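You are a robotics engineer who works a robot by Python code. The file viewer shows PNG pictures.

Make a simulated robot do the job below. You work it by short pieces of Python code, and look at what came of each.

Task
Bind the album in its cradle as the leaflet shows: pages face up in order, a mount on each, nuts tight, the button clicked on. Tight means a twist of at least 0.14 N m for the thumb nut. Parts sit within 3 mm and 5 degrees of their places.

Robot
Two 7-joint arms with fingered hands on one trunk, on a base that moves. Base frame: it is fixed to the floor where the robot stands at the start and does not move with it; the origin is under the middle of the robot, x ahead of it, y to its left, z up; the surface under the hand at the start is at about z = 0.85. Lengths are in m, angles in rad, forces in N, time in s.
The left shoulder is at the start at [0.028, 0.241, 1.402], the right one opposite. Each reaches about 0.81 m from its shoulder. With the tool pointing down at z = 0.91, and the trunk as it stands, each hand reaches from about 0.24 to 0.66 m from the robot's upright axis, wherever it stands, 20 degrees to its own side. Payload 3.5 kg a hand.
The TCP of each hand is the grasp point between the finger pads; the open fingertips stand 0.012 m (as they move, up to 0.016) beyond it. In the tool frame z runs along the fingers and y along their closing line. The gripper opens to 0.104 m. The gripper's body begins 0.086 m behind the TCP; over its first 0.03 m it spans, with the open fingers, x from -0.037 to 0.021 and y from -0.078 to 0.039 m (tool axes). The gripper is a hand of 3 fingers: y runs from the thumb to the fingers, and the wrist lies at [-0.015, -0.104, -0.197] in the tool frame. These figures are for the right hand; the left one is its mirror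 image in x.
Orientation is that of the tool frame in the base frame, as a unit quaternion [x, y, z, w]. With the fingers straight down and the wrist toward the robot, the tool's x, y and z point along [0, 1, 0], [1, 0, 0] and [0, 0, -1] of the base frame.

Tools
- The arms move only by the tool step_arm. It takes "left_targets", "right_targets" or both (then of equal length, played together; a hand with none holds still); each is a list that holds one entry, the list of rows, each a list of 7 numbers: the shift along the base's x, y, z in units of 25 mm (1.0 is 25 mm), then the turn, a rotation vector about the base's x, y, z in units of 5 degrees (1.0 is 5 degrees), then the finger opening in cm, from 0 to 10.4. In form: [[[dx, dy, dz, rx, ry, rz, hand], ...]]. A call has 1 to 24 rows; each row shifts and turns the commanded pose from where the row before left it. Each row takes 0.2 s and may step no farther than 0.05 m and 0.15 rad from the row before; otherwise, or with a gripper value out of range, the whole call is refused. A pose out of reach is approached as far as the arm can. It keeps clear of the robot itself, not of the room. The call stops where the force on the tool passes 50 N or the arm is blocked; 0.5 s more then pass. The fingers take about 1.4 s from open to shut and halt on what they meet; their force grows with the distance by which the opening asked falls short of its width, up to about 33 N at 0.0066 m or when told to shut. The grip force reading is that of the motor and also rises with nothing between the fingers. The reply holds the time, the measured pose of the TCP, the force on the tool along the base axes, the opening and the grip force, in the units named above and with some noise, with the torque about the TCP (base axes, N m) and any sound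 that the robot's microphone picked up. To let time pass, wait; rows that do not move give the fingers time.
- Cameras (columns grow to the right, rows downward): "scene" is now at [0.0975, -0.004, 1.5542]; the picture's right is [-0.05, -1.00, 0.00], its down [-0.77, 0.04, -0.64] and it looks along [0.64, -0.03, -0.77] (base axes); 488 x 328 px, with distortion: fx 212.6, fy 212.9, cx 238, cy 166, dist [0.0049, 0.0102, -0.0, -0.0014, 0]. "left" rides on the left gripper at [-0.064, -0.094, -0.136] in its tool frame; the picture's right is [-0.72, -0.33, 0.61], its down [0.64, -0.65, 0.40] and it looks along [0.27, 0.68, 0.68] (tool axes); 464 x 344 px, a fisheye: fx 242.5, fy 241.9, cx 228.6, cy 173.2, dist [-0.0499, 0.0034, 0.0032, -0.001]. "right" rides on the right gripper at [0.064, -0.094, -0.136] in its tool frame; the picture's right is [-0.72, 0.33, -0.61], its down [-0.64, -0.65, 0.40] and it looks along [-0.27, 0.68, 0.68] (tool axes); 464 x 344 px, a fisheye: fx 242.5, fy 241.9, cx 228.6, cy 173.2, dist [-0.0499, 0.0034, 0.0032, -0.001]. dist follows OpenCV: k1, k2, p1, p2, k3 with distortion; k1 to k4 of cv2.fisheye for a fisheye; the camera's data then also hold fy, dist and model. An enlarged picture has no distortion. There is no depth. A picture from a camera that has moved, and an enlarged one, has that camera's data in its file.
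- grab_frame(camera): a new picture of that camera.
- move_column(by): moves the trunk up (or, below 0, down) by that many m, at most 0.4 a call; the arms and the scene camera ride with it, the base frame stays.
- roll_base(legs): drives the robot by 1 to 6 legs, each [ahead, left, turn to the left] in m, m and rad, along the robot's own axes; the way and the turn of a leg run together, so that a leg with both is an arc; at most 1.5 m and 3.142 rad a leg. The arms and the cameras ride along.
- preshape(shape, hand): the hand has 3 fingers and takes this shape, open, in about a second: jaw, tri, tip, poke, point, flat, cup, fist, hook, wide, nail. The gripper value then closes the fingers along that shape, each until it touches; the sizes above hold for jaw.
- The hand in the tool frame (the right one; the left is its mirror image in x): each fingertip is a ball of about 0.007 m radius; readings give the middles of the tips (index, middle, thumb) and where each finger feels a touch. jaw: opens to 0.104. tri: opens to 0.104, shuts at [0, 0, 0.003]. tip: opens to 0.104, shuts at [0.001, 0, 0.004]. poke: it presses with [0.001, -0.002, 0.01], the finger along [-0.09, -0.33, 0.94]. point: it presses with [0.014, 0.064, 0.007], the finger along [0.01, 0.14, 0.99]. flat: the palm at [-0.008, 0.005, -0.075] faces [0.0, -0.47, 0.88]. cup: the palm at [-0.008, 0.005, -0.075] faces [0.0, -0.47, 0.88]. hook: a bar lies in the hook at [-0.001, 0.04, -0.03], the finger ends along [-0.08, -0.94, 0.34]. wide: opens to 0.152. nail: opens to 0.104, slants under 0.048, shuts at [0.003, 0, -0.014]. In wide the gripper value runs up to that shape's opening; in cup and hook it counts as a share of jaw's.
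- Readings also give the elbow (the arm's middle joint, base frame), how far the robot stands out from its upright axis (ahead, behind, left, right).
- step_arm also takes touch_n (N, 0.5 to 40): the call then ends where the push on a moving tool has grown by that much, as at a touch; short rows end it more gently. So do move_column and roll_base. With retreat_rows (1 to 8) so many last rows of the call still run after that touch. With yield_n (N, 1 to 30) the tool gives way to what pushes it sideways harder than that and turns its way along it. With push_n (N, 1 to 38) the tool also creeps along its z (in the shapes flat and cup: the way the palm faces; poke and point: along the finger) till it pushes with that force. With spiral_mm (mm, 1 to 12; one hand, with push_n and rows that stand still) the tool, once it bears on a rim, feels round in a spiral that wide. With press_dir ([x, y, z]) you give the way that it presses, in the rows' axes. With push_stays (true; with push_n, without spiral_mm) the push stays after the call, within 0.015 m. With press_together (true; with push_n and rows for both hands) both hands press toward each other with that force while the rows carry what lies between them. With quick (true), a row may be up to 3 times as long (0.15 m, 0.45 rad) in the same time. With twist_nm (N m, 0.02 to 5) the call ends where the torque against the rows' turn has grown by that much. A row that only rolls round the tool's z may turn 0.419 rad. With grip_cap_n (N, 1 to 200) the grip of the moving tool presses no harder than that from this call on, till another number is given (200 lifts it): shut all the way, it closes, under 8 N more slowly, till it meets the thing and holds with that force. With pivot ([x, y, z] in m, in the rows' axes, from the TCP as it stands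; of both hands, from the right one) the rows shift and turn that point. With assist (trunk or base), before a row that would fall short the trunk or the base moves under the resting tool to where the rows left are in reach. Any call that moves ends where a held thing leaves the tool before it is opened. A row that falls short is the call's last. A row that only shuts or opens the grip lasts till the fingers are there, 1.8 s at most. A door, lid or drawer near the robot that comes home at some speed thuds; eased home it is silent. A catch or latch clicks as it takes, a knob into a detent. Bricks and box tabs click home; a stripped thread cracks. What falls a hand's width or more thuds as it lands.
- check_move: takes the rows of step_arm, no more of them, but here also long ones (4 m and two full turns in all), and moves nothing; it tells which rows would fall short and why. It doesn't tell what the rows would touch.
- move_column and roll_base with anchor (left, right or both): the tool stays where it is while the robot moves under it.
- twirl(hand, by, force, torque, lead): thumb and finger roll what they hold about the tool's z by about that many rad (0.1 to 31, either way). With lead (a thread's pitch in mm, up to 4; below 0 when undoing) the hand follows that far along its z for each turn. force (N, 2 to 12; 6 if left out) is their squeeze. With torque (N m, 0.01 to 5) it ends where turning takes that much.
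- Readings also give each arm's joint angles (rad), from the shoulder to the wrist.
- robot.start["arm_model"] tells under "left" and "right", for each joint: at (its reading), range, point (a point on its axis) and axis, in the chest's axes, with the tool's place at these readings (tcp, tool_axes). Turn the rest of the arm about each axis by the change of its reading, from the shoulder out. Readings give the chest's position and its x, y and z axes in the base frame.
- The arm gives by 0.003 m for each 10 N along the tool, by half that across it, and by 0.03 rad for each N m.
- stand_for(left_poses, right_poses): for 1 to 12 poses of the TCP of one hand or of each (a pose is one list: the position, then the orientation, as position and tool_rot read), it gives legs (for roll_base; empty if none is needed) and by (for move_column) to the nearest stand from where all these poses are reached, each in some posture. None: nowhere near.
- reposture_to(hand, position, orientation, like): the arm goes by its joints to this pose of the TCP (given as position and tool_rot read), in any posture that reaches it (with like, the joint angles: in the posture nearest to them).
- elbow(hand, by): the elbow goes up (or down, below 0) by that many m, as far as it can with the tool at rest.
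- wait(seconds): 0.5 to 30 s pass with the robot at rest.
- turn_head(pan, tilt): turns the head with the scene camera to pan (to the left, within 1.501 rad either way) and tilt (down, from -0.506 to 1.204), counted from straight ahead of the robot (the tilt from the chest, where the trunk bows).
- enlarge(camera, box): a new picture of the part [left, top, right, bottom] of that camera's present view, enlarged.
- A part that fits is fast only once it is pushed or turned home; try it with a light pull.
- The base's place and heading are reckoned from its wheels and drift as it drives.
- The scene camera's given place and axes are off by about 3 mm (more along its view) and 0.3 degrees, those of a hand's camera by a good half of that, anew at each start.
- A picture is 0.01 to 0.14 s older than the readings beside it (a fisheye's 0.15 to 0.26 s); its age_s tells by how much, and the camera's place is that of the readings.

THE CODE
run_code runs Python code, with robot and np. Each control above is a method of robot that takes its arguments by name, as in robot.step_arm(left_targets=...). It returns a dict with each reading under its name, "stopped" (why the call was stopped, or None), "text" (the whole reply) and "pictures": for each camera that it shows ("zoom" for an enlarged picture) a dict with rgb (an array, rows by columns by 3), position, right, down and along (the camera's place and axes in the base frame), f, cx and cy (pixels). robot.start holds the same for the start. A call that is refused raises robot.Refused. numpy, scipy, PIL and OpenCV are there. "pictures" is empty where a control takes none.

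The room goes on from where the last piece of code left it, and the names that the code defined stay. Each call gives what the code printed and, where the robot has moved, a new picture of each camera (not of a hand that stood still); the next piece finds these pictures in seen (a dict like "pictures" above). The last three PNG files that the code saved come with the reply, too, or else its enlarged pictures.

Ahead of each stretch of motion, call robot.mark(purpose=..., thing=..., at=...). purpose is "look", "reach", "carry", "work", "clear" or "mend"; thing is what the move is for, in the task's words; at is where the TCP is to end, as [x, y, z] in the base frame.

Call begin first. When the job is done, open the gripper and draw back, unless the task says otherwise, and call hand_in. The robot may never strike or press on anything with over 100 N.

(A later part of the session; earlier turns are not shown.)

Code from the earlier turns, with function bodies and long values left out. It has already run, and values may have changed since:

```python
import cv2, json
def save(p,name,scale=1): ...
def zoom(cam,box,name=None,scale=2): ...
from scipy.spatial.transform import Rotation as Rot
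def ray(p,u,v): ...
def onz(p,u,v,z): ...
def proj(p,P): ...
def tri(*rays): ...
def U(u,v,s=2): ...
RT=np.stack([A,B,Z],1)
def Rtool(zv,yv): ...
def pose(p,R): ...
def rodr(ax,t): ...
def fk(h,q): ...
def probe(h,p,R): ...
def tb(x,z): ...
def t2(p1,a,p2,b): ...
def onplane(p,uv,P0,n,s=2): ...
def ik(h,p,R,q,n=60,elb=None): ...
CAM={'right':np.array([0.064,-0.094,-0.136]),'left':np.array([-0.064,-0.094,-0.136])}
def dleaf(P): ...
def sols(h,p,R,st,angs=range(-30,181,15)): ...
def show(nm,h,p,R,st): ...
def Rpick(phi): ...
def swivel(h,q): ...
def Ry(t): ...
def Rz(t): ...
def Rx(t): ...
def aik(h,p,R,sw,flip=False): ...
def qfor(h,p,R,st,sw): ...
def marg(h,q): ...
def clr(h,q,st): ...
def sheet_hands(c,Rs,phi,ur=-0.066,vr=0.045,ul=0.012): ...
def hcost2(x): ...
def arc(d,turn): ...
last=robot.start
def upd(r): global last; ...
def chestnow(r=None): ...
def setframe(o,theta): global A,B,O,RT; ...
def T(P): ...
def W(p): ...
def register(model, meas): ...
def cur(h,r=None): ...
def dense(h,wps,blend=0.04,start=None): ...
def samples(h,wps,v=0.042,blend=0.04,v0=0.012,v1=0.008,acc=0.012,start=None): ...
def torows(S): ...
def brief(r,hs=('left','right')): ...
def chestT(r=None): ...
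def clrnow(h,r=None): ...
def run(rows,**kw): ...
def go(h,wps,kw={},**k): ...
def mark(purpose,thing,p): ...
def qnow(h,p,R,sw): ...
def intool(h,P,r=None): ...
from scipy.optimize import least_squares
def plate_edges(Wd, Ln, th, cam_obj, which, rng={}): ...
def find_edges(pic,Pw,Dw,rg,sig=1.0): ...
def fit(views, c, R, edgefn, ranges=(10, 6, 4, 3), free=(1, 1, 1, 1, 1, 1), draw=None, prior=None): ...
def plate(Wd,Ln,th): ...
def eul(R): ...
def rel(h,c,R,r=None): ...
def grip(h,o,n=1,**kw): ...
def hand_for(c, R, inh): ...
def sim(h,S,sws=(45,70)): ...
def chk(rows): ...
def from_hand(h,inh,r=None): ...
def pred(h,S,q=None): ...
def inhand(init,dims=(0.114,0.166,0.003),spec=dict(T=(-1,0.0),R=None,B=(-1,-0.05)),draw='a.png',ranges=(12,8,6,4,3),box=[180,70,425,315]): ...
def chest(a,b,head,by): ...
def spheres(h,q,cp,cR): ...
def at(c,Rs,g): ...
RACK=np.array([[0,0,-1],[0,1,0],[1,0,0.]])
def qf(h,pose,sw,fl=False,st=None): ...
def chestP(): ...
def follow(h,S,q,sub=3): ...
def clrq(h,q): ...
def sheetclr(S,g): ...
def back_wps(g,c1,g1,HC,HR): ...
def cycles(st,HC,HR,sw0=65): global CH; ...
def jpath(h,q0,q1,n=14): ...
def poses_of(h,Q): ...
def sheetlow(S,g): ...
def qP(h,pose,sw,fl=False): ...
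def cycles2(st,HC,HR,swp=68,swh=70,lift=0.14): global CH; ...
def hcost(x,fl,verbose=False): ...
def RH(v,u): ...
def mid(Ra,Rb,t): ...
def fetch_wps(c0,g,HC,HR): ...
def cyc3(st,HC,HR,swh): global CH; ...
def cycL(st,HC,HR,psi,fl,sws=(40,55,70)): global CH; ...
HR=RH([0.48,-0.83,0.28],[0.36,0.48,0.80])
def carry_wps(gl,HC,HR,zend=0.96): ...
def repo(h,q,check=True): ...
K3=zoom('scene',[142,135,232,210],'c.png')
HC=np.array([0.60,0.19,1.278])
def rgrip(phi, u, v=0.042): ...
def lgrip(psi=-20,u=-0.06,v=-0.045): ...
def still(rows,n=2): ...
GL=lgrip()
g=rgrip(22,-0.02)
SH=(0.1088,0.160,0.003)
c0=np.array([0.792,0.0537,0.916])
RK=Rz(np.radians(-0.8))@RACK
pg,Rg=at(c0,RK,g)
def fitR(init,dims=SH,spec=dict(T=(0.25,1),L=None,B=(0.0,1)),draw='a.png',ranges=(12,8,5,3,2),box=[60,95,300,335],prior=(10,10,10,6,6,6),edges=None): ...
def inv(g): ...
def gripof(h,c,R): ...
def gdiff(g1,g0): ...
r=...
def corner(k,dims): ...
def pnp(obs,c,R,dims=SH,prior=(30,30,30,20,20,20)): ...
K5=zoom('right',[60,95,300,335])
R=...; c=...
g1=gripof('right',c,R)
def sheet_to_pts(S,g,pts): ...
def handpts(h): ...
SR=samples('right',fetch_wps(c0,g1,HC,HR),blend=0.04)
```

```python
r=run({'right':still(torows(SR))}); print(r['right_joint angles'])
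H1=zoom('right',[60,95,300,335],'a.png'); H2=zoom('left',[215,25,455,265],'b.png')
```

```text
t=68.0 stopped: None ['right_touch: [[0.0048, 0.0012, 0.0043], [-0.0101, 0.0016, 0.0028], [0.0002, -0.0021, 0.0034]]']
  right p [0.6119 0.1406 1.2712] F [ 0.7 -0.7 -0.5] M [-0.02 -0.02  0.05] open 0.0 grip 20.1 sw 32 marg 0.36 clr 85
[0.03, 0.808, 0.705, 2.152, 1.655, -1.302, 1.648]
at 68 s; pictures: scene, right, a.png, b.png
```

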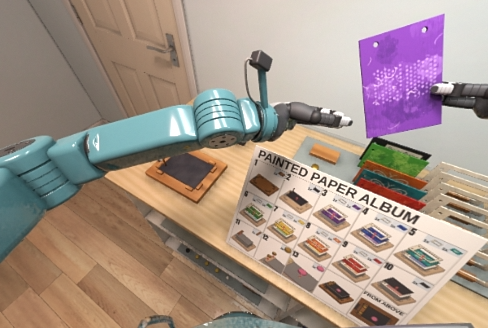

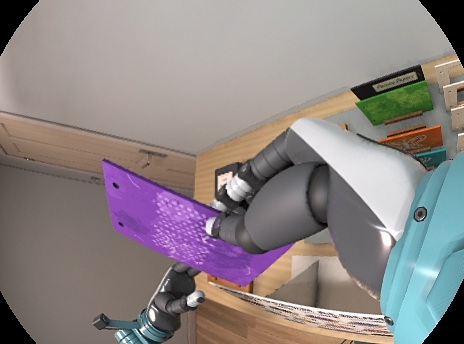

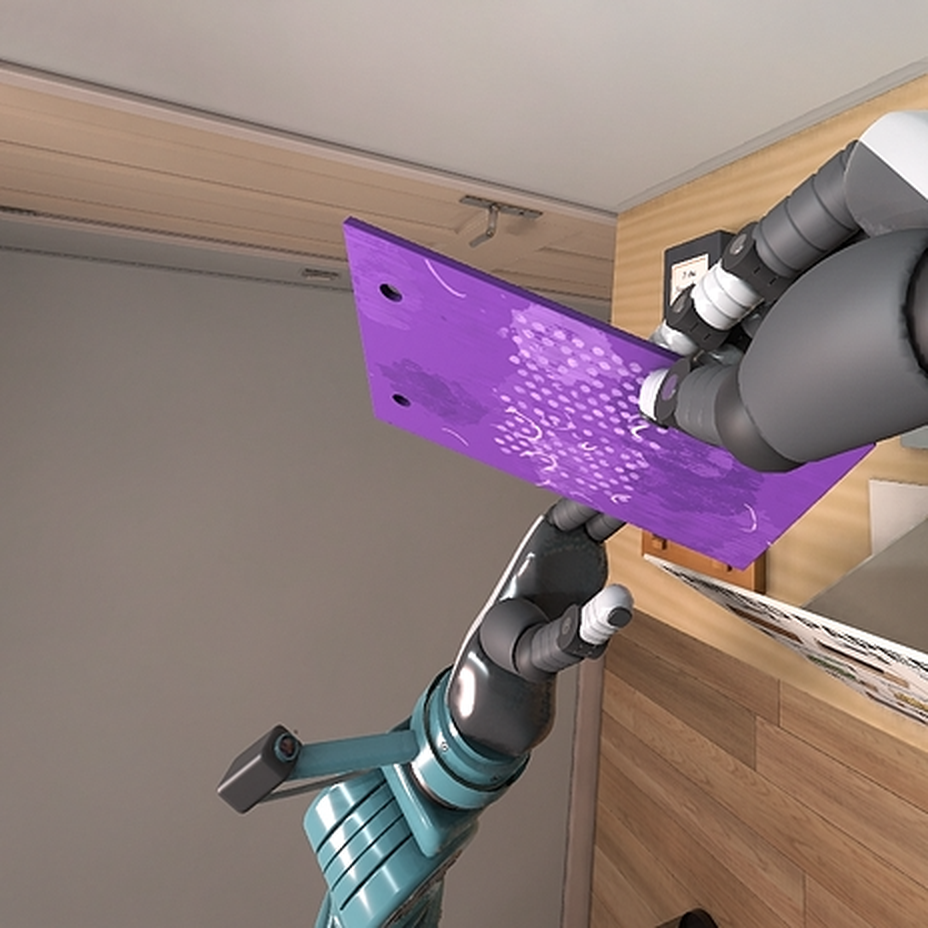

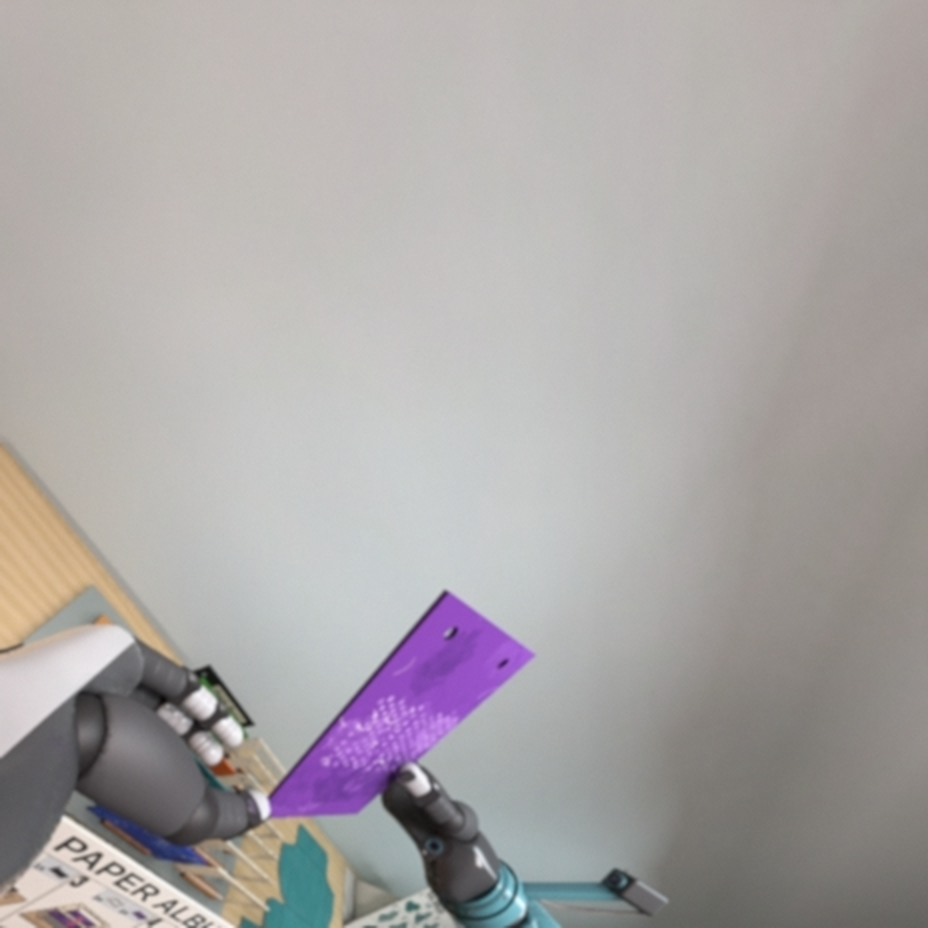

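```python
def zoomon(cam,pts,pad=8,name=None):
    p=robot.grab_frame(camera=cam)['pictures'][cam] if 0 else None
    return None
def rawcam(cam):
    return robot.grab_frame(camera=cam)['pictures'][cam]
def boxfor(raw,P,pad=8):
    uv=np.atleast_2d(proj(raw,W(np.array(P)))); H,Wd=raw['rgb'].shape[:2]
    return [max(0,uv[:,0].min()-pad),max(0,uv[:,1].min()-pad),min(Wd,uv[:,0].max()+pad),min(H,uv[:,1].max()+pad)]
def outline(c,R,dims): return np.array([c+R@np.array([i*dims[0]/2,j*dims[1]/2,0]) for i in np.linspace(-1,1,5) for j in np.linspace(-1,1,5)])
def held(h,g):
    p,Rh=cur(h); Rs=Rh@g[1].T; return p-Rs@g[0],Rs
cE,RE=held('right',g1)
H3=zoom('scene',boxfor(rawcam('scene'),outline(cE,RE,SH),10)); H2=zoom('left',boxfor(rawcam('left'),outline(cE,RE,SH),12))
sR=dict(T=(0.1,1),L=None,B=None,R=(-1,0.6)); sL=dict(T=(0.05,1),L=None,B=(-0.8,1),R=(-0.7,1)); sS=dict(T=None,L=None,B=None,R=None)
F={}
for nm,v in [('right',[(H1,sR)]),('left',[(H2,sL)]),('scene',[(H3,sS)])]:
    c,R=fit(v,cE,RE,plate(*SH),ranges=(12,8,5,3,2) if nm!='right' else (6,4,3,2),prior=(10,10,10,6,6,6),draw=nm+'.png'); F[nm]=(c,R); print(nm,c,np.round((c-HC)@HR*1000,1),eul(HR.T@R))
gdiff(gripof('right',*F['right']),g1)
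```

```text
fit: n=163 inl=162 med=0.13 px
right [0.5973 0.1929 1.2753] [-4.4 -1.8 -0.1] [ 0.56 -0.75  0.83]
fit: n=166 inl=166 med=0.05 px
left [0.598  0.1929 1.2769] [-3.7 -0.2  0.2] [ 0.15 -0.1   1.34]
fit: n=162 inl=160 med=0.11 px
scene [0.5959 0.1921 1.2808] [-3.   1.8  4.2] [ 0.45 -1.69  1.36]
  grip at [ 48.9 -23.7   0.5] moved [ 2.8 -0.9 -0.2] hand turned about (v,u,n) [-0.51  0.59 -0.55]
at 68 s; pictures: right.png, left.png, scene.png
```

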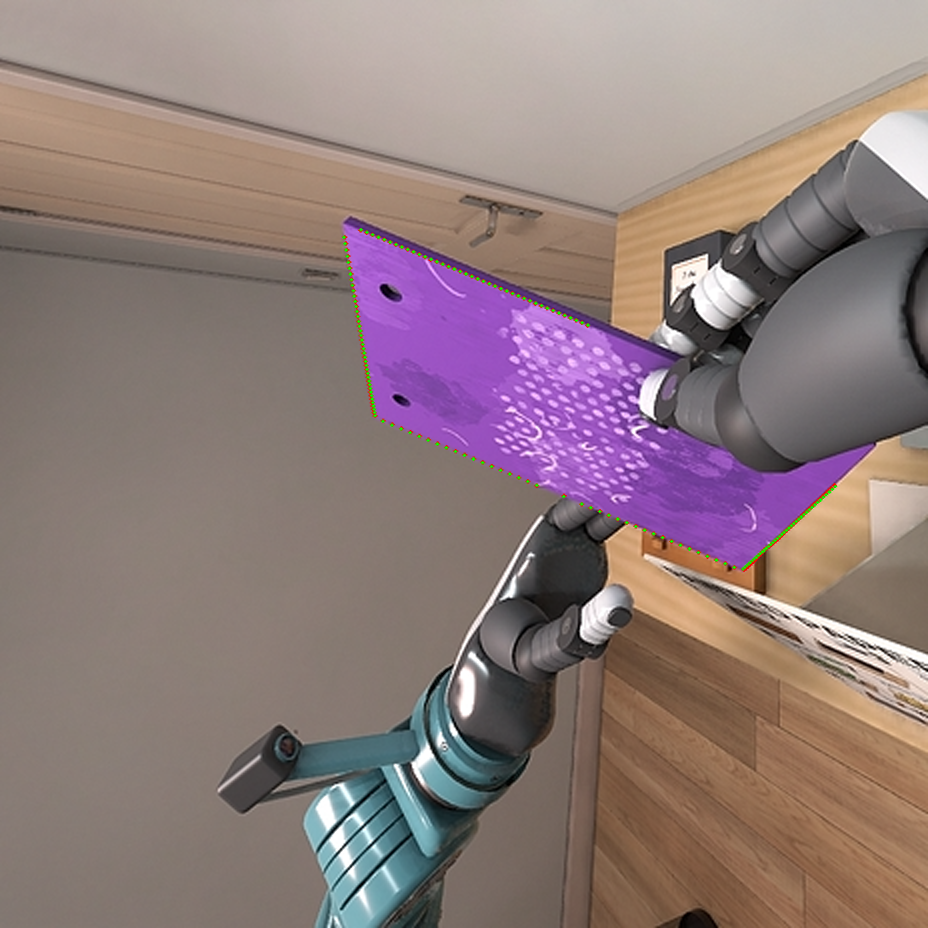

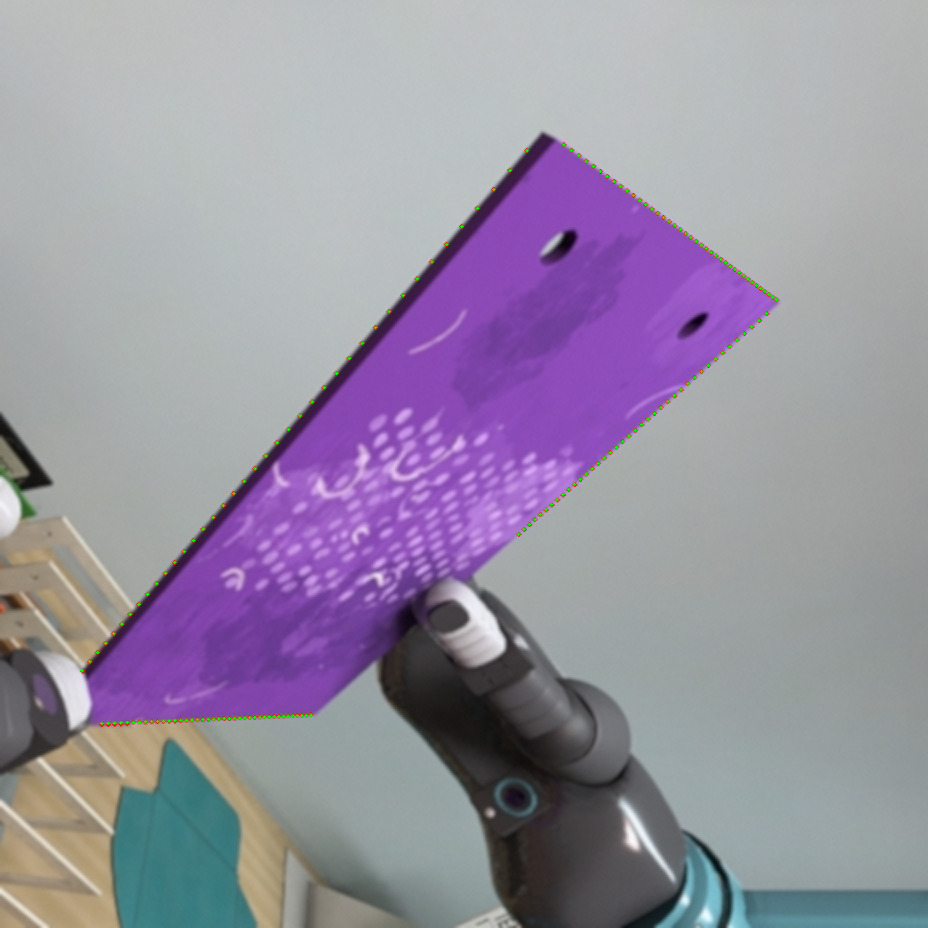

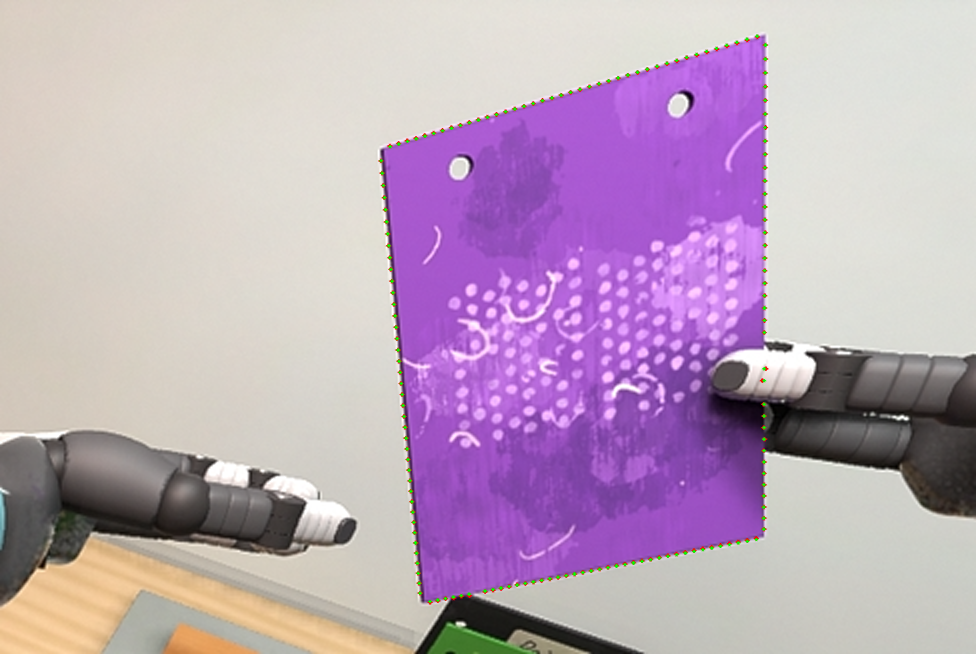

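```python
def onsheet(pic,uv,c,R,t=0.0015): return (T(onplane(pic,uv,W(c+R[:,2]*t),RT@R[:,2]))-c)@R
print(onsheet(H2,(559,246),*F['left']),onsheet(H2,(693,325),*F['left']),onsheet(H3,(461,167),*F['scene']),onsheet(H3,(681,103),*F['scene']))
print('hole dia',np.linalg.norm(onsheet(H3,(683,90),*F['scene'])-onsheet(H3,(679,117),*F['scene'])))
cs,Rs_=F['left']; pL,RL=at(cs,Rs_,GL)
SL=samples('left',[(pL-RL[:,2]*0.02,RL,2.6),(pL,RL,2.2)],v=0.018,v0=0.008,v1=0.005,acc=0.006,blend=0.01); pred('left',SL)
mark('carry','purple page',pL)
r=run({'left':torows(SL)})
r=grip('left',0.0,grip_cap_n=20); brief(r,['right']); print(r['left_fingertips'])
```

```text
[-0.032   0.0675  0.0015] [0.032  0.0674 0.0015] [-0.0314  0.0672  0.0015] [0.0319 0.0672 0.0015]
hole dia 0.007618588142651807
left rows 5 sw [70, 68, 67, 67, 66] 66 marg 0.41 clr 59 end [ 1.21  0.07 -1.32  1.73 -2.45  0.65 -0.61] err 0.0000
t=69.4 stopped: None ['right_touch: [[0.0052, 0.001, 0.0033], [-0.0098, 0.0021, 0.0029], [-0.0002, -0.0021, 0.0034]]']
  left p [0.5544 0.2028 1.2144] F [-0.8  0.2  0.2] M [-0.04  0.    0.  ] open 0.0215 grip 0.0 sw 68 marg 0.44 clr 60
t=71.1 stopped: None ['left_touch: [[-0.0067, 0.0, 0.0045], [0.0105, -0.0003, 0.0031], [0.0, -0.0029, 0.0016]]', 'right_touch: [[0.0037, 0.0013, 0.0041], [-0.0104, 0.001, 0.0032], [-0.0003, -0.0019, 0.0028]]']
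  left p [0.5546 0.2031 1.2146] F [ 0.1 -0.6  0.8] M [-0.02  0.06  0.01] open 0.0004 grip 20.0 sw 68 marg 0.44 clr 60
t=71.1 stopped: None ['left_touch: [[-0.0067, 0.0, 0.0045], [0.0105, -0.0003, 0.0031], [0.0, -0.0029, 0.0016]]', 'right_touch: [[0.0037, 0.0013, 0.0041], [-0.0104, 0.001, 0.0032], [-0.0003, -0.0019, 0.0028]]']
  right p [0.6118 0.1407 1.2712] F [ 0.1 -0.7 -0.4] M [-0.02 -0.02  0.02] open 0.0 grip 19.7 sw 32 marg 0.36 clr 85
[[-0.0057, 0.004, 0.0035], [0.0103, 0.0036, 0.0028], [-0.0004, -0.0077, 0.004]]
at 71 s; pictures: scene, left
```

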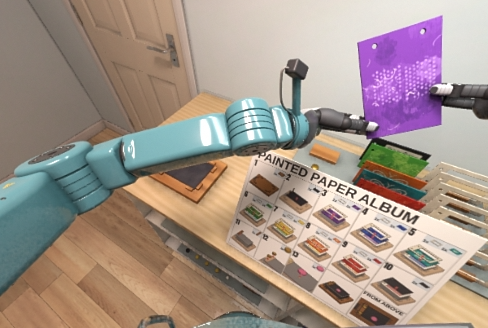

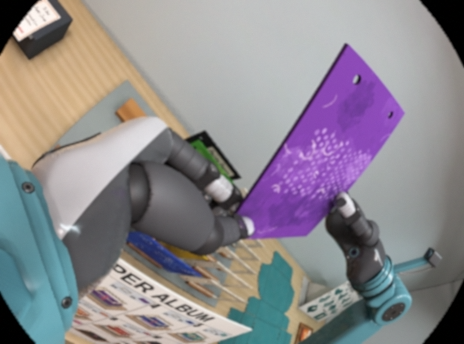

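```python
pr,Rr=cur('right')
mark('clear','purple page',pr-Rr[:,2]*0.035)
r=grip('right',2.2)
r=run({'right':still(torows(samples('right',[(pr-Rr[:,2]*0.035,Rr)],v=0.02)),1)})
LBOX=[232,35,412,245]
sL2=dict(T=None,L=None,B=(-0.55,1),R=(-0.4,1))
def fitL(g0,dims=SH,edges=None,spec=sL2,draw='a.png',ranges=(14,10,6,4,2.5),prior=(8,8,8,6,6,6)):
    cE,RE=held('left',g0); z=zoom('left',boxfor(rawcam('left'),outline(cE,RE,dims),14))
    c,R=fit([(z,spec)],cE,RE,edges or plate(*dims),ranges=ranges,prior=prior,draw=draw); g=gripof('left',c,R); gdiff(g,g0); return g,z
gl1,z=fitL(GL)
```

```text
t=72.4 stopped: None ['left_touch: [[-0.007, -0.001, 0.0044], [0.0111, -0.0002, 0.0034], [0.0, -0.0031, 0.003]]']
  right p [0.6119 0.1406 1.2713] F [ 0.2 -0.5 -0.3] M [0.03 0.04 0.01] open 0.0219 grip 0.1 sw 32 marg 0.36 clr 85
t=73.4 stopped: None ['left_touch: [[-0.0067, -0.0009, 0.0043], [0.0111, -0.001, 0.002], [-0.0005, -0.0033, 0.0031]]']
  right p [0.6225 0.1065 1.2727] F [ 0.3 -0.1 -0.4] M [-0.01 -0.01  0.  ] open 0.0221 grip 0.1 sw 30 marg 0.43 clr 99
fit: n=164 inl=164 med=0.06 px
  grip at [-48.4 -58.4  -0.2] moved [ 0.4  0.2 -0.2] hand turned about (v,u,n) [ 0.08  2.32 -1.19]
at 73 s; pictures: scene, right, a.png
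```

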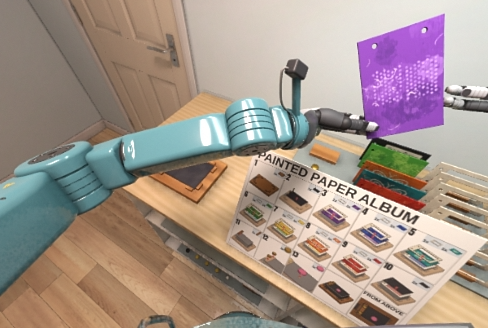

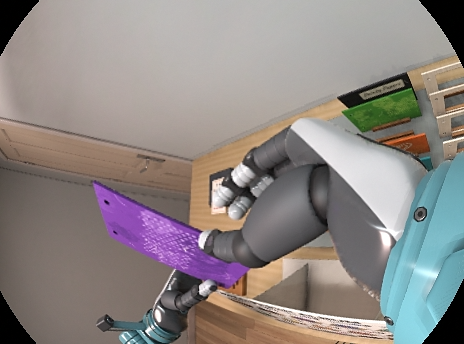

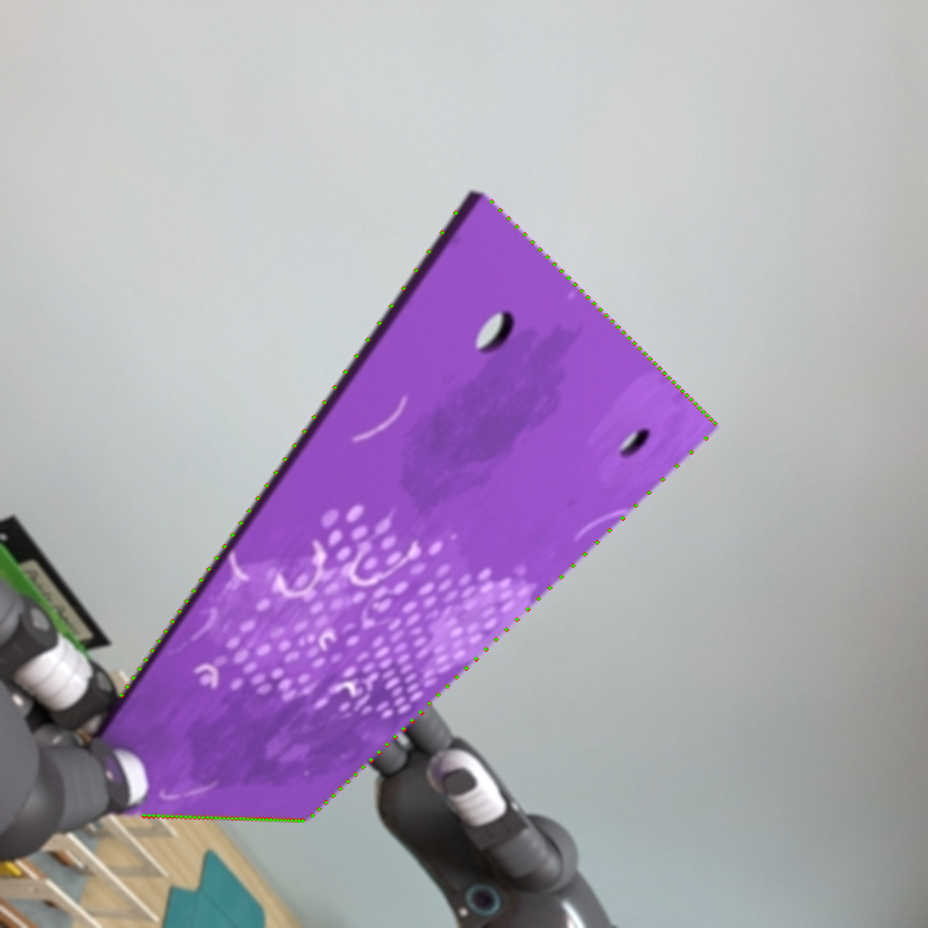

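```python
def carry_wps(gl,cend,Rend=np.eye(3)):
    return [at([0.60,0.40,1.262],mid(HR,Rend,0.4),gl),at([0.54,0.62,1.14],mid(HR,Rend,0.85),gl),at(np.array(cend)+[0,0,0.03],Rend,gl),at(cend,Rend,gl)]
def fetch_wps(c0,g,HC,HR,RK_=None):
    RK_=RK if RK_ is None else RK_
    up=c0+[0,0,0.135]; cm=np.array([0.5*(max(c0[0],0.62)+HC[0])+0.01,0.6*c0[1]+0.4*HC[1],HC[2]-0.06])
    return [at(up,RK_,g),at(cm,mid(RK_,HR,0.45),g),at(HC,HR,g)]
def back_S(c0,g,t=0.45,off=(0,0,0),start=None):
    p0,R0=start or cur('right'); ph,Rh=at(c0+[0,0,0.04],RK,g)
    pm=np.array([0.5*(max(ph[0],0.62)+p0[0])+0.01,0.6*ph[1]+0.4*p0[1],1.2])+off
    return samples('right',[(pm,mid(Rh,R0,t),2.2),(ph+[0,0,0.05],mid(Rh,R0,0.05),2.2),(ph,Rh,2.2)],blend=0.06,start=start)
def evalR(c0,g,t=0.45,off=(0,0,0),q0=None,start=None):
    S1_=back_S(c0,g,t,off,start); Q1=follow('right',S1_,np.array(last['right_joint angles']) if q0 is None else q0,2)
    pg=at(c0,RK,g); Q2=follow('right',samples('right',[pg],start=(S1_[-1][0],S1_[-1][1].as_matrix())),Q1[-1],1)
    S3=samples('right',fetch_wps(c0,g,HC,HR),start=pg,blend=0.04); Q3=follow('right',S3,Q2[-1],2); Q=np.vstack([Q1,Q2,Q3])
    return dict(m=min(marg('right',x) for x in Q),c=min(clrq('right',x) for x in Q),swp=swivel('right',Q2[-1]),swh=swivel('right',Q3[-1]),sh=sheetclr(S3,g),rows=(len(Q1),len(Q3)),q=Q3[-1],j2=Q[:,1].max(),el=Q[:,3].min())
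def pe(e): return 'marg %.2f clr %.0f sheet %.0f sw pick %.0f ho %.0f j2max %.2f elbow>%.2f rows %s'%(e['m'],1000*e['c'],1000*e['sh'],e['swp'],e['swh'],e['j2'],e['el'],e['rows'])
M1c=np.array([0.590,-0.139,0.916])
for phi,u,v in ((35,-0.064,0.047),(20,-0.064,0.048),(20,-0.03,0.048)):
    for t,off in ((0.45,(0,0,0)),(0.75,(0,0,0)),(0.2,(0,0,0)),(0.45,(0.08,0,0)),(0.45,(0,0,-0.05))):
        print(phi,u,t,off,pe(evalR(M1c,rgrip(phi,u,v),t,off)))
SL=samples('left',carry_wps(gl1,[0.497,0.656,1.0]),blend=0.08); Q=pred('left',SL); print(sheetclr(SL,gl1),np.abs(Q[:,5]).min())
```

```text
35 -0.064 0.45 (0, 0, 0) marg 0.23 clr 58 sheet 80 sw pick 28 ho 23 j2max 0.84 elbow>1.55 rows (14, 17)
35 -0.064 0.75 (0, 0, 0) marg 0.23 clr 61 sheet 80 sw pick 29 ho 24 j2max 0.84 elbow>1.55 rows (15, 17)
35 -0.064 0.2 (0, 0, 0) marg 0.22 clr 57 sheet 80 sw pick 28 ho 22 j2max 0.86 elbow>1.55 rows (16, 17)
35 -0.064 0.45 (0.08, 0, 0) marg 0.25 clr 61 sheet 80 sw pick 29 ho 24 j2max 0.98 elbow>1.52 rows (15, 17)
35 -0.064 0.45 (0, 0, -0.05) marg 0.27 clr 67 sheet 80 sw pick 31 ho 27 j2max 0.85 elbow>1.55 rows (14, 17)
20 -0.064 0.45 (0, 0, 0) marg 0.18 clr 92 sheet 80 sw pick 32 ho 34 j2max 0.98 elbow>1.78 rows (15, 17)
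20 -0.064 0.75 (0, 0, 0) marg 0.20 clr 97 sheet 80 sw pick 34 ho 37 j2max 0.99 elbow>1.66 rows (17, 17)
20 -0.064 0.2 (0, 0, 0) marg 0.17 clr 89 sheet 80 sw pick 32 ho 33 j2max 0.98 elbow>1.78 rows (17, 17)
20 -0.064 0.45 (0.08, 0, 0) marg 0.19 clr 94 sheet 80 sw pick 33 ho 35 j2max 1.05 elbow>1.56 rows (16, 17)
20 -0.064 0.45 (0, 0, -0.05) marg 0.22 clr 101 sheet 80 sw pick 35 ho 39 j2max 0.99 elbow>1.78 rows (14, 17)
20 -0.03 0.45 (0, 0, 0) marg 0.21 clr 104 sheet 79 sw pick 34 ho 40 j2max 1.03 elbow>1.83 rows (15, 17)
20 -0.03 0.75 (0, 0, 0) marg 0.23 clr 103 sheet 79 sw pick 35 ho 42 j2max 1.03 elbow>1.73 rows (16, 17)
20 -0.03 0.2 (0, 0, 0) marg 0.20 clr 102 sheet 79 sw pick 33 ho 39 j2max 1.02 elbow>1.83 rows (17, 17)
20 -0.03 0.45 (0.08, 0, 0) marg 0.22 clr 104 sheet 79 sw pick 35 ho 41 j2max 1.04 elbow>1.61 rows (15, 17)
20 -0.03 0.45 (0, 0, -0.05) marg 0.25 clr 103 sheet 79 sw pick 37 ho 45 j2max 1.04 elbow>1.83 rows (14, 17)
left rows 16 sw [67, 66, 66, 66, 68, 70, 74, 75] 76 marg 0.45 clr 51 end [ 0.79  0.87 -1.1   1.72 -1.79  0.59 -0.39] err 0.0001
0.06867686733933115 0.5920507259881871
at 73 s; pictures: none, as the robot has not moved
```

```python
gN=rgrip(20,-0.03,0.048); cN=M1c
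SR=back_S(cN,gN,0.45,(0,0,-0.05)); rows={'left':still(torows(SL)),'right':still(torows(SR))}; chk(rows)
mark('carry','purple page',at([0.497,0.656,0.89],np.eye(3),gl1)[0])
r=run(rows)
gl2,z=fitL(gl1,ranges=(8,5,3,2.5))
print(held('left',gl2)[0],eul(held('left',gl2)[1]))
Pz=zoom('left',[255,20,400,165],'b.png')
```

```text
Traceback (most recent call last):
  File "code74", line 3, in <module>
    SR=back_S(cN,gN,0.45,(0,0,-0.05)); rows={'left':still(torows(SL)),'right':still(torows(SR))}; chk(rows)
                                                                                                  ~~~^^^^^^
  File "code33", line 13, in chk
    n=max(len(v) for v in rows.values()); r=robot.check_move(**{h+'_targets':[v[:24]] for h,v in rows.items()}); print([l for l in r['text'].split('\n') if 'fingertips' not in l])
                                            ~~~~~~~~~~~~~~~~^^^^^^^^^^^^^^^^^^^^^^^^^^^^^^^^^^^^^^^^^^^^^^^^^^^
Refused: give rows for one hand, or as many for the one as for the other
at 73 s; pictures: none, as the robot has not moved
```

```python
def chk(rows):
    n=min(24,max(len(v) for v in rows.values())); rows={h:(v+[[0,0,0,0,0,0,v[-1][6]]]*24)[:n] for h,v in rows.items()}
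    r=robot.check_move(**{h+'_targets':[v] for h,v in rows.items()}); t=[l for l in r['text'].split('\n') if 'fingertips' not in l]; print(t); return 'fall short' not in r['text']
assert chk(rows)
mark('carry','purple page',at([0.497,0.656,0.89],np.eye(3),gl1)[0])
r=run(rows)
gl2,z=fitL(gl1,ranges=(8,5,3,2.5))
print(held('left',gl2)[0],eul(held('left',gl2)[1]))
Pz=zoom('left',[225,15,400,190],'b.png')
```

```text
['every row is in reach']
t=77.1 stopped: None ['left_touch: [[-0.0067, -0.0008, 0.0043], [0.0103, 0.0007, 0.0033], [-0.0008, -0.0027, 0.003]]']
  left p [0.448  0.5979 0.9987] F [ 0.5  0.3 -0.8] M [ 0.    0.   -0.02] open 0.0004 grip 19.8 sw 76 marg 0.79 clr 190
  right p [ 0.5891 -0.1705  1.0073] F [-0.6  0.1  0.2] M [ 0.   -0.03  0.02] open 0.0221 grip 0.2 sw 37 marg 0.55 clr 110
fit: n=159 inl=158 med=0.12 px
  grip at [-49.1 -59.5  -2.1] moved [-0.7 -1.1 -1.9] hand turned about (v,u,n) [-0.51  1.11 -0.01]
[0.4967 0.6577 1.0023] [ 0.45 -1.19  0.28]
at 77 s; pictures: scene, right, left, a.png, b.png
```

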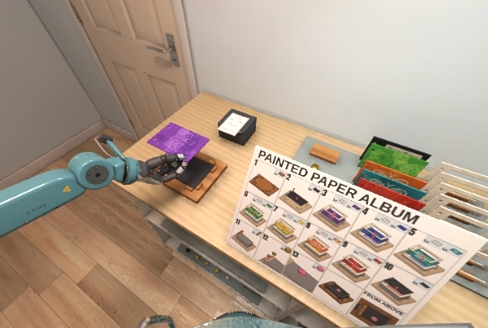

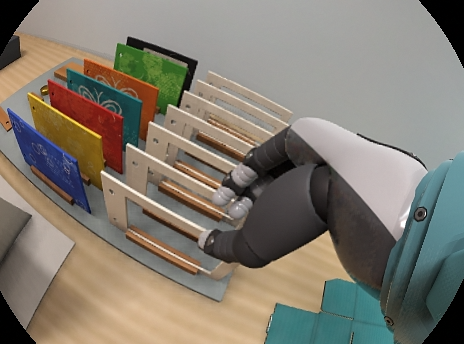

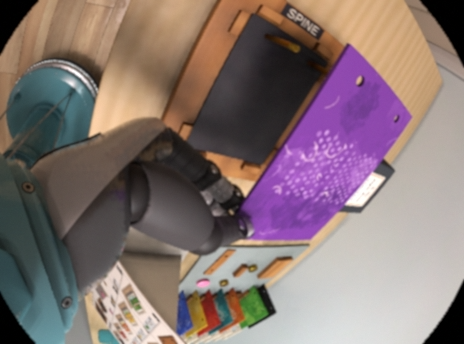

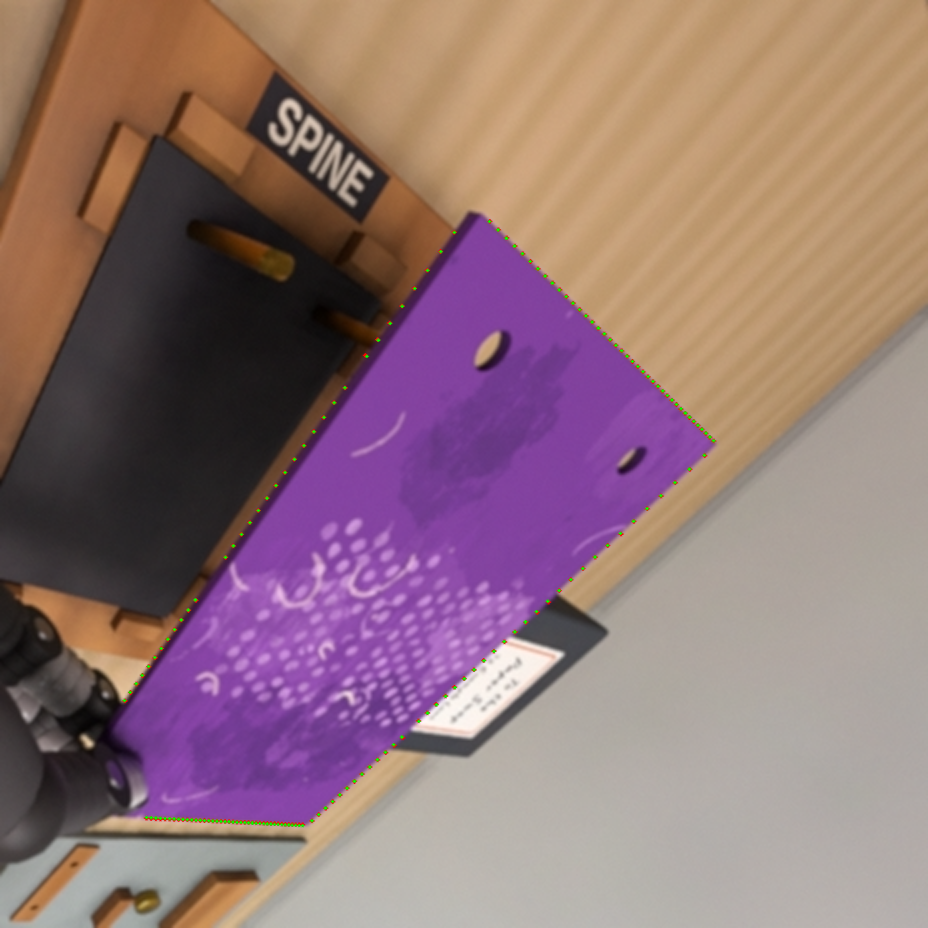

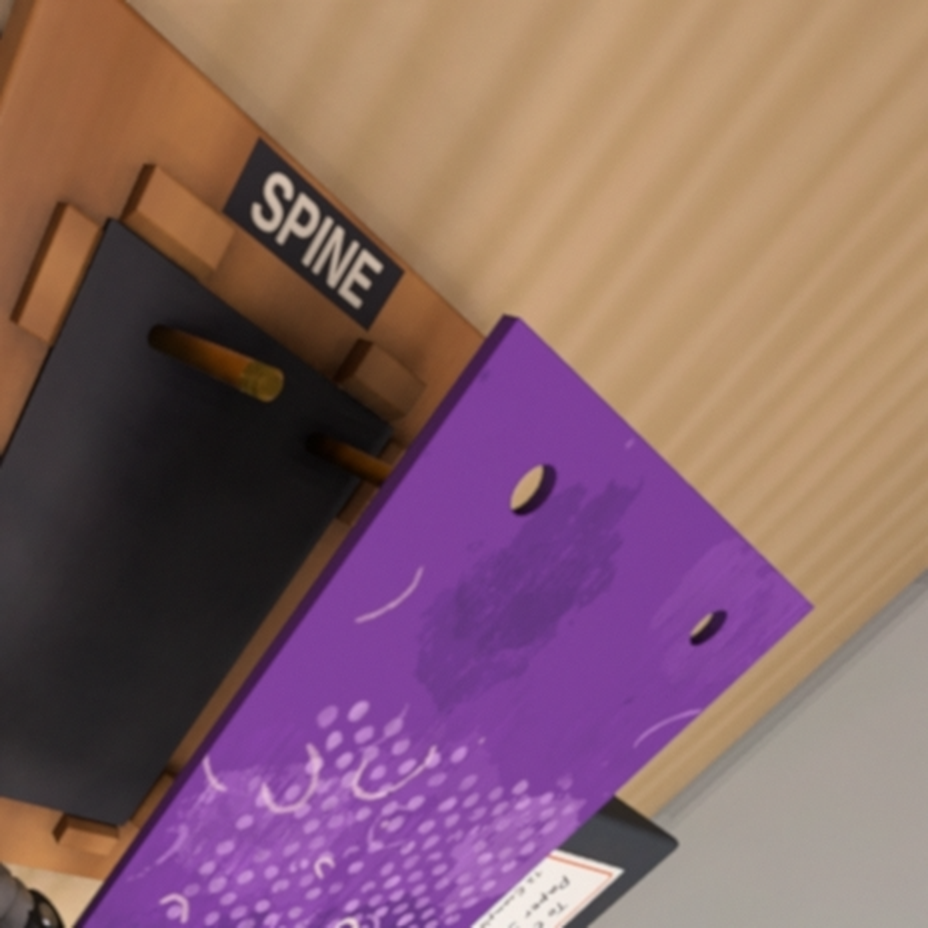

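```python
Sh=zoom('scene',[140,115,221,205],'a.png')
Pt=zoom('left',[255,15,335,95],'b.png')
print('near tip',t2(K3,(263,171),Pz,(266,383)),'near foot',t2(K3,(302,268),Pz,(160,339)),'far foot',t2(K3,(407,170),Pz,(316,444)))
Cz=zoom('left',[180,5,335,170])
for dims in [(0.114,0.166,0.0035),(0.1128,0.164,0.003)]:
    c,R=fit([(Cz,dict(T=(-.6,.5),R=(-.4,.4),B=(-.6,.6),L=(-.4,.4)))],[0.497,0.656,0.873],np.eye(3),plate(*dims),ranges=(10,6,4,2.5),free=(1,1,1,0,0,1),draw='c.png'); print('cover',c,eul(R))
```

```text
near tip (array([0.4627, 0.7232, 0.933 ]), 1.3) near foot (array([0.4633, 0.7229, 0.8761]), 0.2) far foot (array([0.5275, 0.7231, 0.8757]), 0.1)
fit: n=160 inl=120 med=0.11 px
cover [0.496  0.6555 0.871 ] [0.  0.  0.2]
fit: n=160 inl=120 med=0.11 px
cover [0.4942 0.6561 0.874 ] [0.  0.  0.2]
at 77 s; pictures: a.png, b.png, c.png
```

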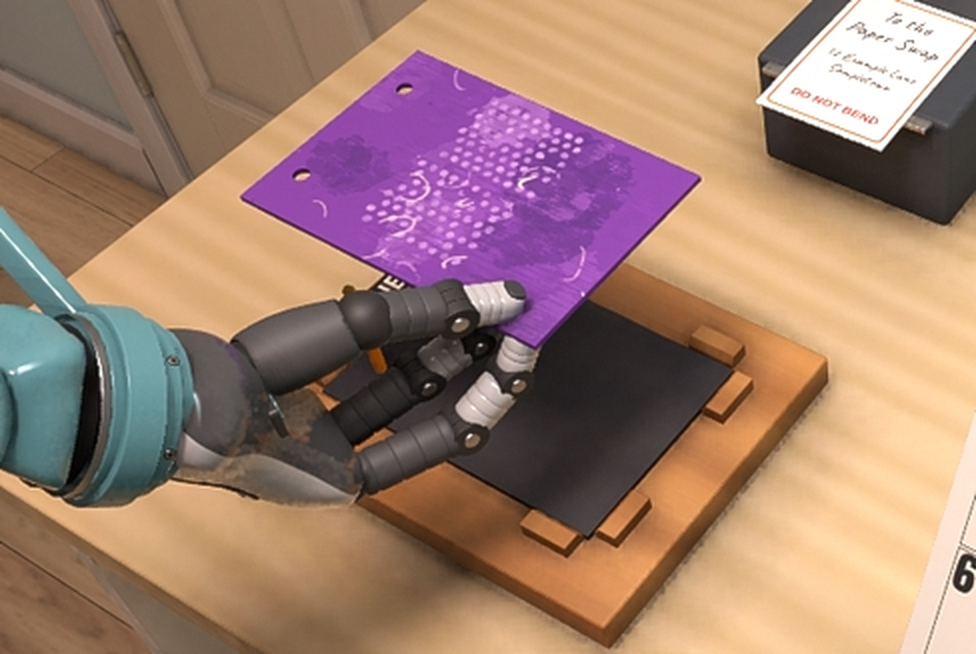

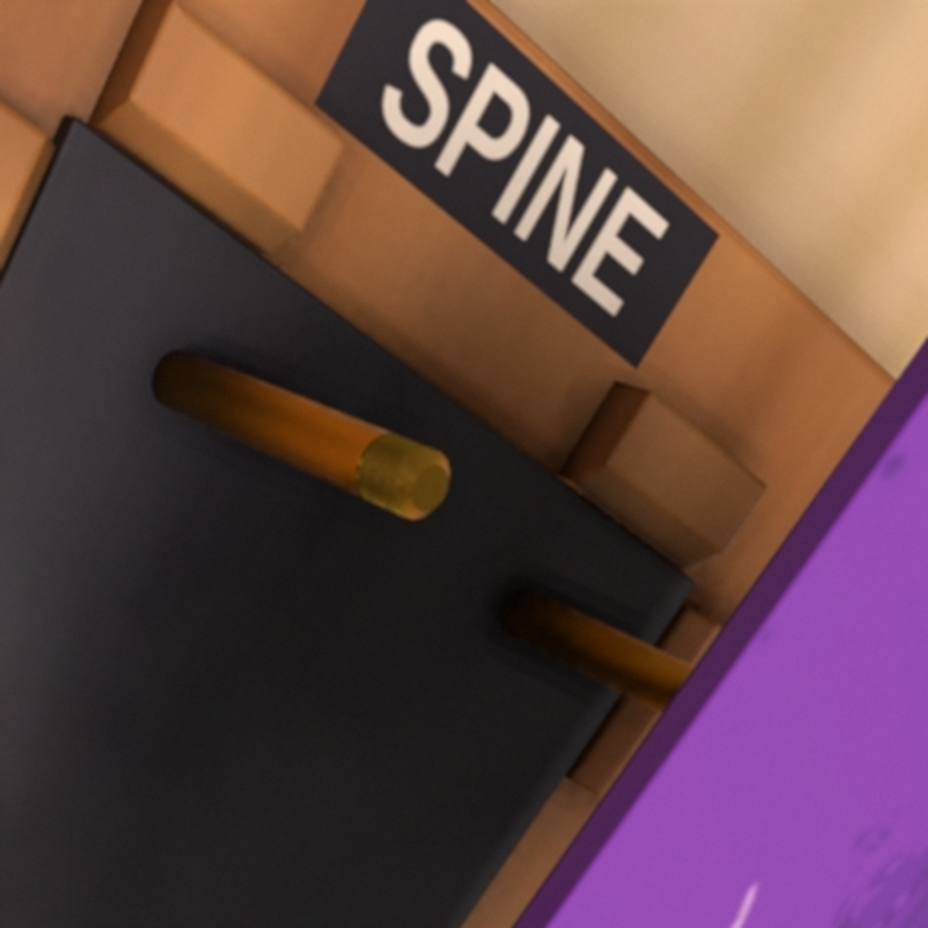

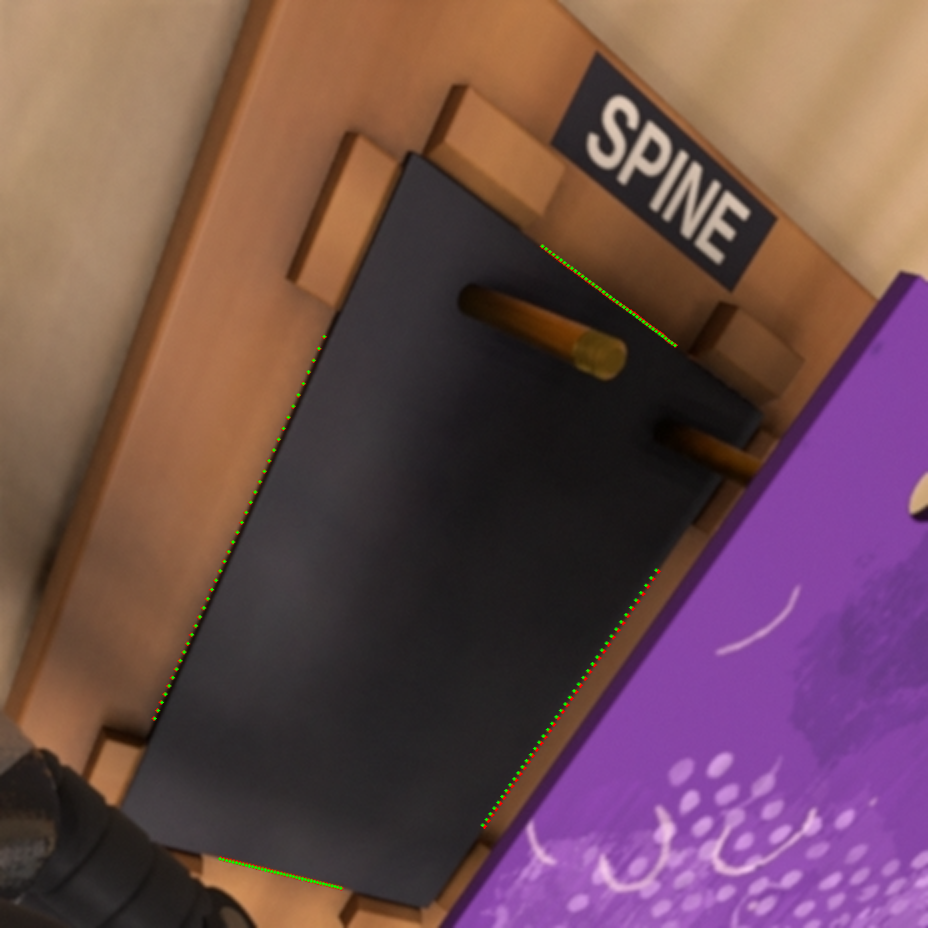

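```python
def crop(pic,uv,half=30,k=8,s=2):
    u,v=U(*uv,s); M=np.array([[k,0,half*k-k*u],[0,k,half*k-k*v]]); im=cv2.warpAffine(pic['rgb'],M,(2*half*k,2*half*k),flags=cv2.INTER_CUBIC)
    cv2.drawMarker(im,(half*k,half*k),(0,255,0),cv2.MARKER_CROSS,14,1); return im
save(np.vstack([np.hstack([crop(K3,(263,171),15),crop(K3,(377,72),15),crop(K3,(302,268),15),crop(K3,(407,170),15)]),np.hstack([crop(Sh,(301,175),15),crop(Sh,(404,89),15),crop(Pz,(533,489),15),crop(Pz,(708,628),15)])]),'a.png')
print('tip',t2(K3,(263,171),Pt,(428,485)),'foot',t2(K3,(302,268),Pt,(176,381)),'far foot',t2(K3,(407,170),Pt,(522,616)))
print('holes',t2(Sh,(301,175),Pz,(533,489)),t2(Sh,(404,89),Pz,(708,628)))
cS,RS=held('left',gl2); print('model holes',cS+RS@[-0.032,0.0674,0.0015],cS+RS@[0.032,0.0674,0.0015])
c,R=fit([(z,sL2),(Sh,dict(T=None,L=None,R=None,B=(0.1,1)))],cS,RS,plate(*SH),ranges=(6,4,2.5),prior=(8,8,8,6,6,6)); print(c,eul(R)); gdiff(gripof('left',c,R),gl2)
c,R=fit([(Sh,dict(T=None,L=None,R=None,B=(0.1,1)))],cS,RS,plate(*SH),ranges=(6,4,2.5),prior=(8,8,8,6,6,6)); print('scene only',c,eul(R))
pl,Rl=cur('left')
print('joints',[np.round(intool('left',onplane(Sh,uv,W(pl+Rl[:,0]*0.019),RT@Rl[:,0])),4) for uv in [(517,383),(471,439),(362,480),(352,503)]])
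```

```text
tip (array([0.4635, 0.7235, 0.9333]), 0.5) foot (array([0.4632, 0.7229, 0.8759]), 0.1) far foot (array([0.5273, 0.7229, 0.8761]), 0.2)
holes (array([0.4642, 0.7246, 1.0041]), 0.2) (array([0.5285, 0.7249, 1.0052]), 0.2)
model holes [0.4643 0.7249 1.0036] [0.5283 0.7252 1.0049]
fit: n=303 inl=217 med=0.48 px
[0.4974 0.6574 1.0031] [ 0.68 -0.05  0.62]
  grip at [-50.1 -58.9  -3.7] moved [-1.   0.6 -1.6] hand turned about (v,u,n) [-0.24 -1.14 -0.33]
fit: n=166 inl=147 med=0.08 px
scene only [0.4935 0.6543 1.008 ] [-0.55 -1.54 -0.59]
joints [array([ 0.019 ,  0.0136, -0.0078]), array([ 0.019 ,  0.0313, -0.0316]), array([ 0.019 ,  0.0233, -0.0761]), array([ 0.019 ,  0.0327, -0.0826])]
at 77 s; pictures: a.png
```

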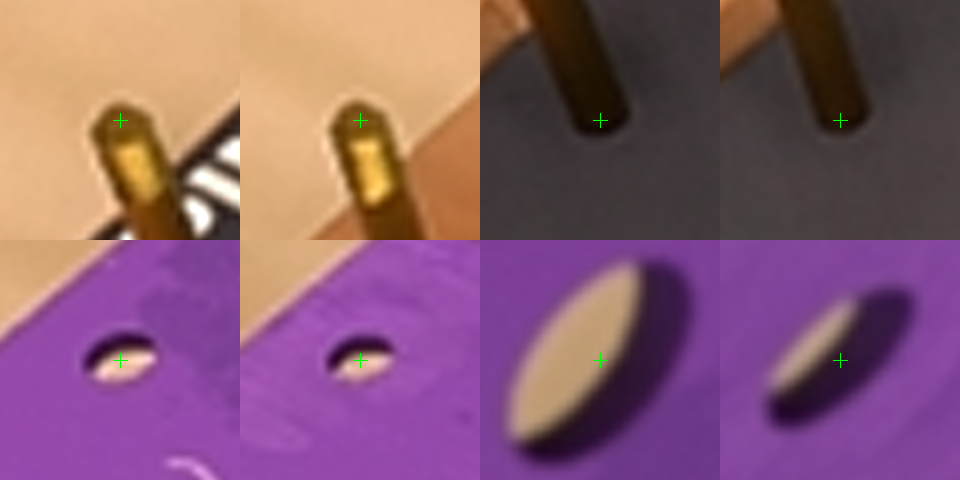

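```python
PN=np.array([0.4634,0.7232]); PF=np.array([0.5274,0.7231]); TIP=0.9338; BASE=0.876
HOLE=np.array([0,0.0674,0])
def onposts(zh,tilt=0.,roll=0.):   # sheet pose with its holes on the posts at height zh; hole end down by tilt
    d=PF-PN; R=Rz(np.arctan2(d[1],d[0]))@Rx(-np.radians(tilt))@Ry(np.radians(roll))
    return np.r_[(PN+PF)/2,zh]-R@HOLE,R
def holeerr(g):
    c,R=held('left',g); e=[np.round(((c+R@(HOLE+[s*0.032,0,0]))-np.r_[P,TIP])*1000,1) for s,P in ((-1,PN),(1,PF))]; print('holes minus tips (mm): near',e[0],'far',e[1],'tilt',eul(R)); return np.array(e)
r=run({'left':still(torows(samples('left',[at(*onposts(TIP+0.0055),gl2)],v=0.02,v0=0.008,v1=0.004,acc=0.006)))})
holeerr(gl2); gl3,z=fitL(gl2,ranges=(5,3,2.5)); holeerr(gl3)
Pz2=zoom('left',[300,30,410,140],'b.png'); Sh2=zoom('scene',[140,125,221,180],'c.png')
```

```text
t=78.8 stopped: None ['left_touch: [[-0.0059, -0.0005, 0.0036], [0.0101, 0.0005, 0.0029], [-0.0001, -0.0028, 0.0037]]']
  left p [0.4478 0.5956 0.9391] F [0.1 0.5 0.4] M [-0.04  0.02 -0.01] open 0.0004 grip 20.2 sw 76 marg 0.95 clr 188
holes minus tips (mm): near [ 1.1 -0.6  8. ] far [ 1.1 -0.3  8.1] tilt [ 0.26 -0.11  0.21]
fit: n=100 inl=97 med=0.04 px
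  grip at [-48.7 -59.3  -1. ] moved [0.4 0.2 1.1] hand turned about (v,u,n) [-0.54 -0.06 -0.87]
holes minus tips (mm): near [-1.2 -0.6  8.1] far [-1.2  0.7  8.2] tilt [ 0.81 -0.04  1.08]
at 79 s; pictures: scene, left, a.png, b.png, c.png
```

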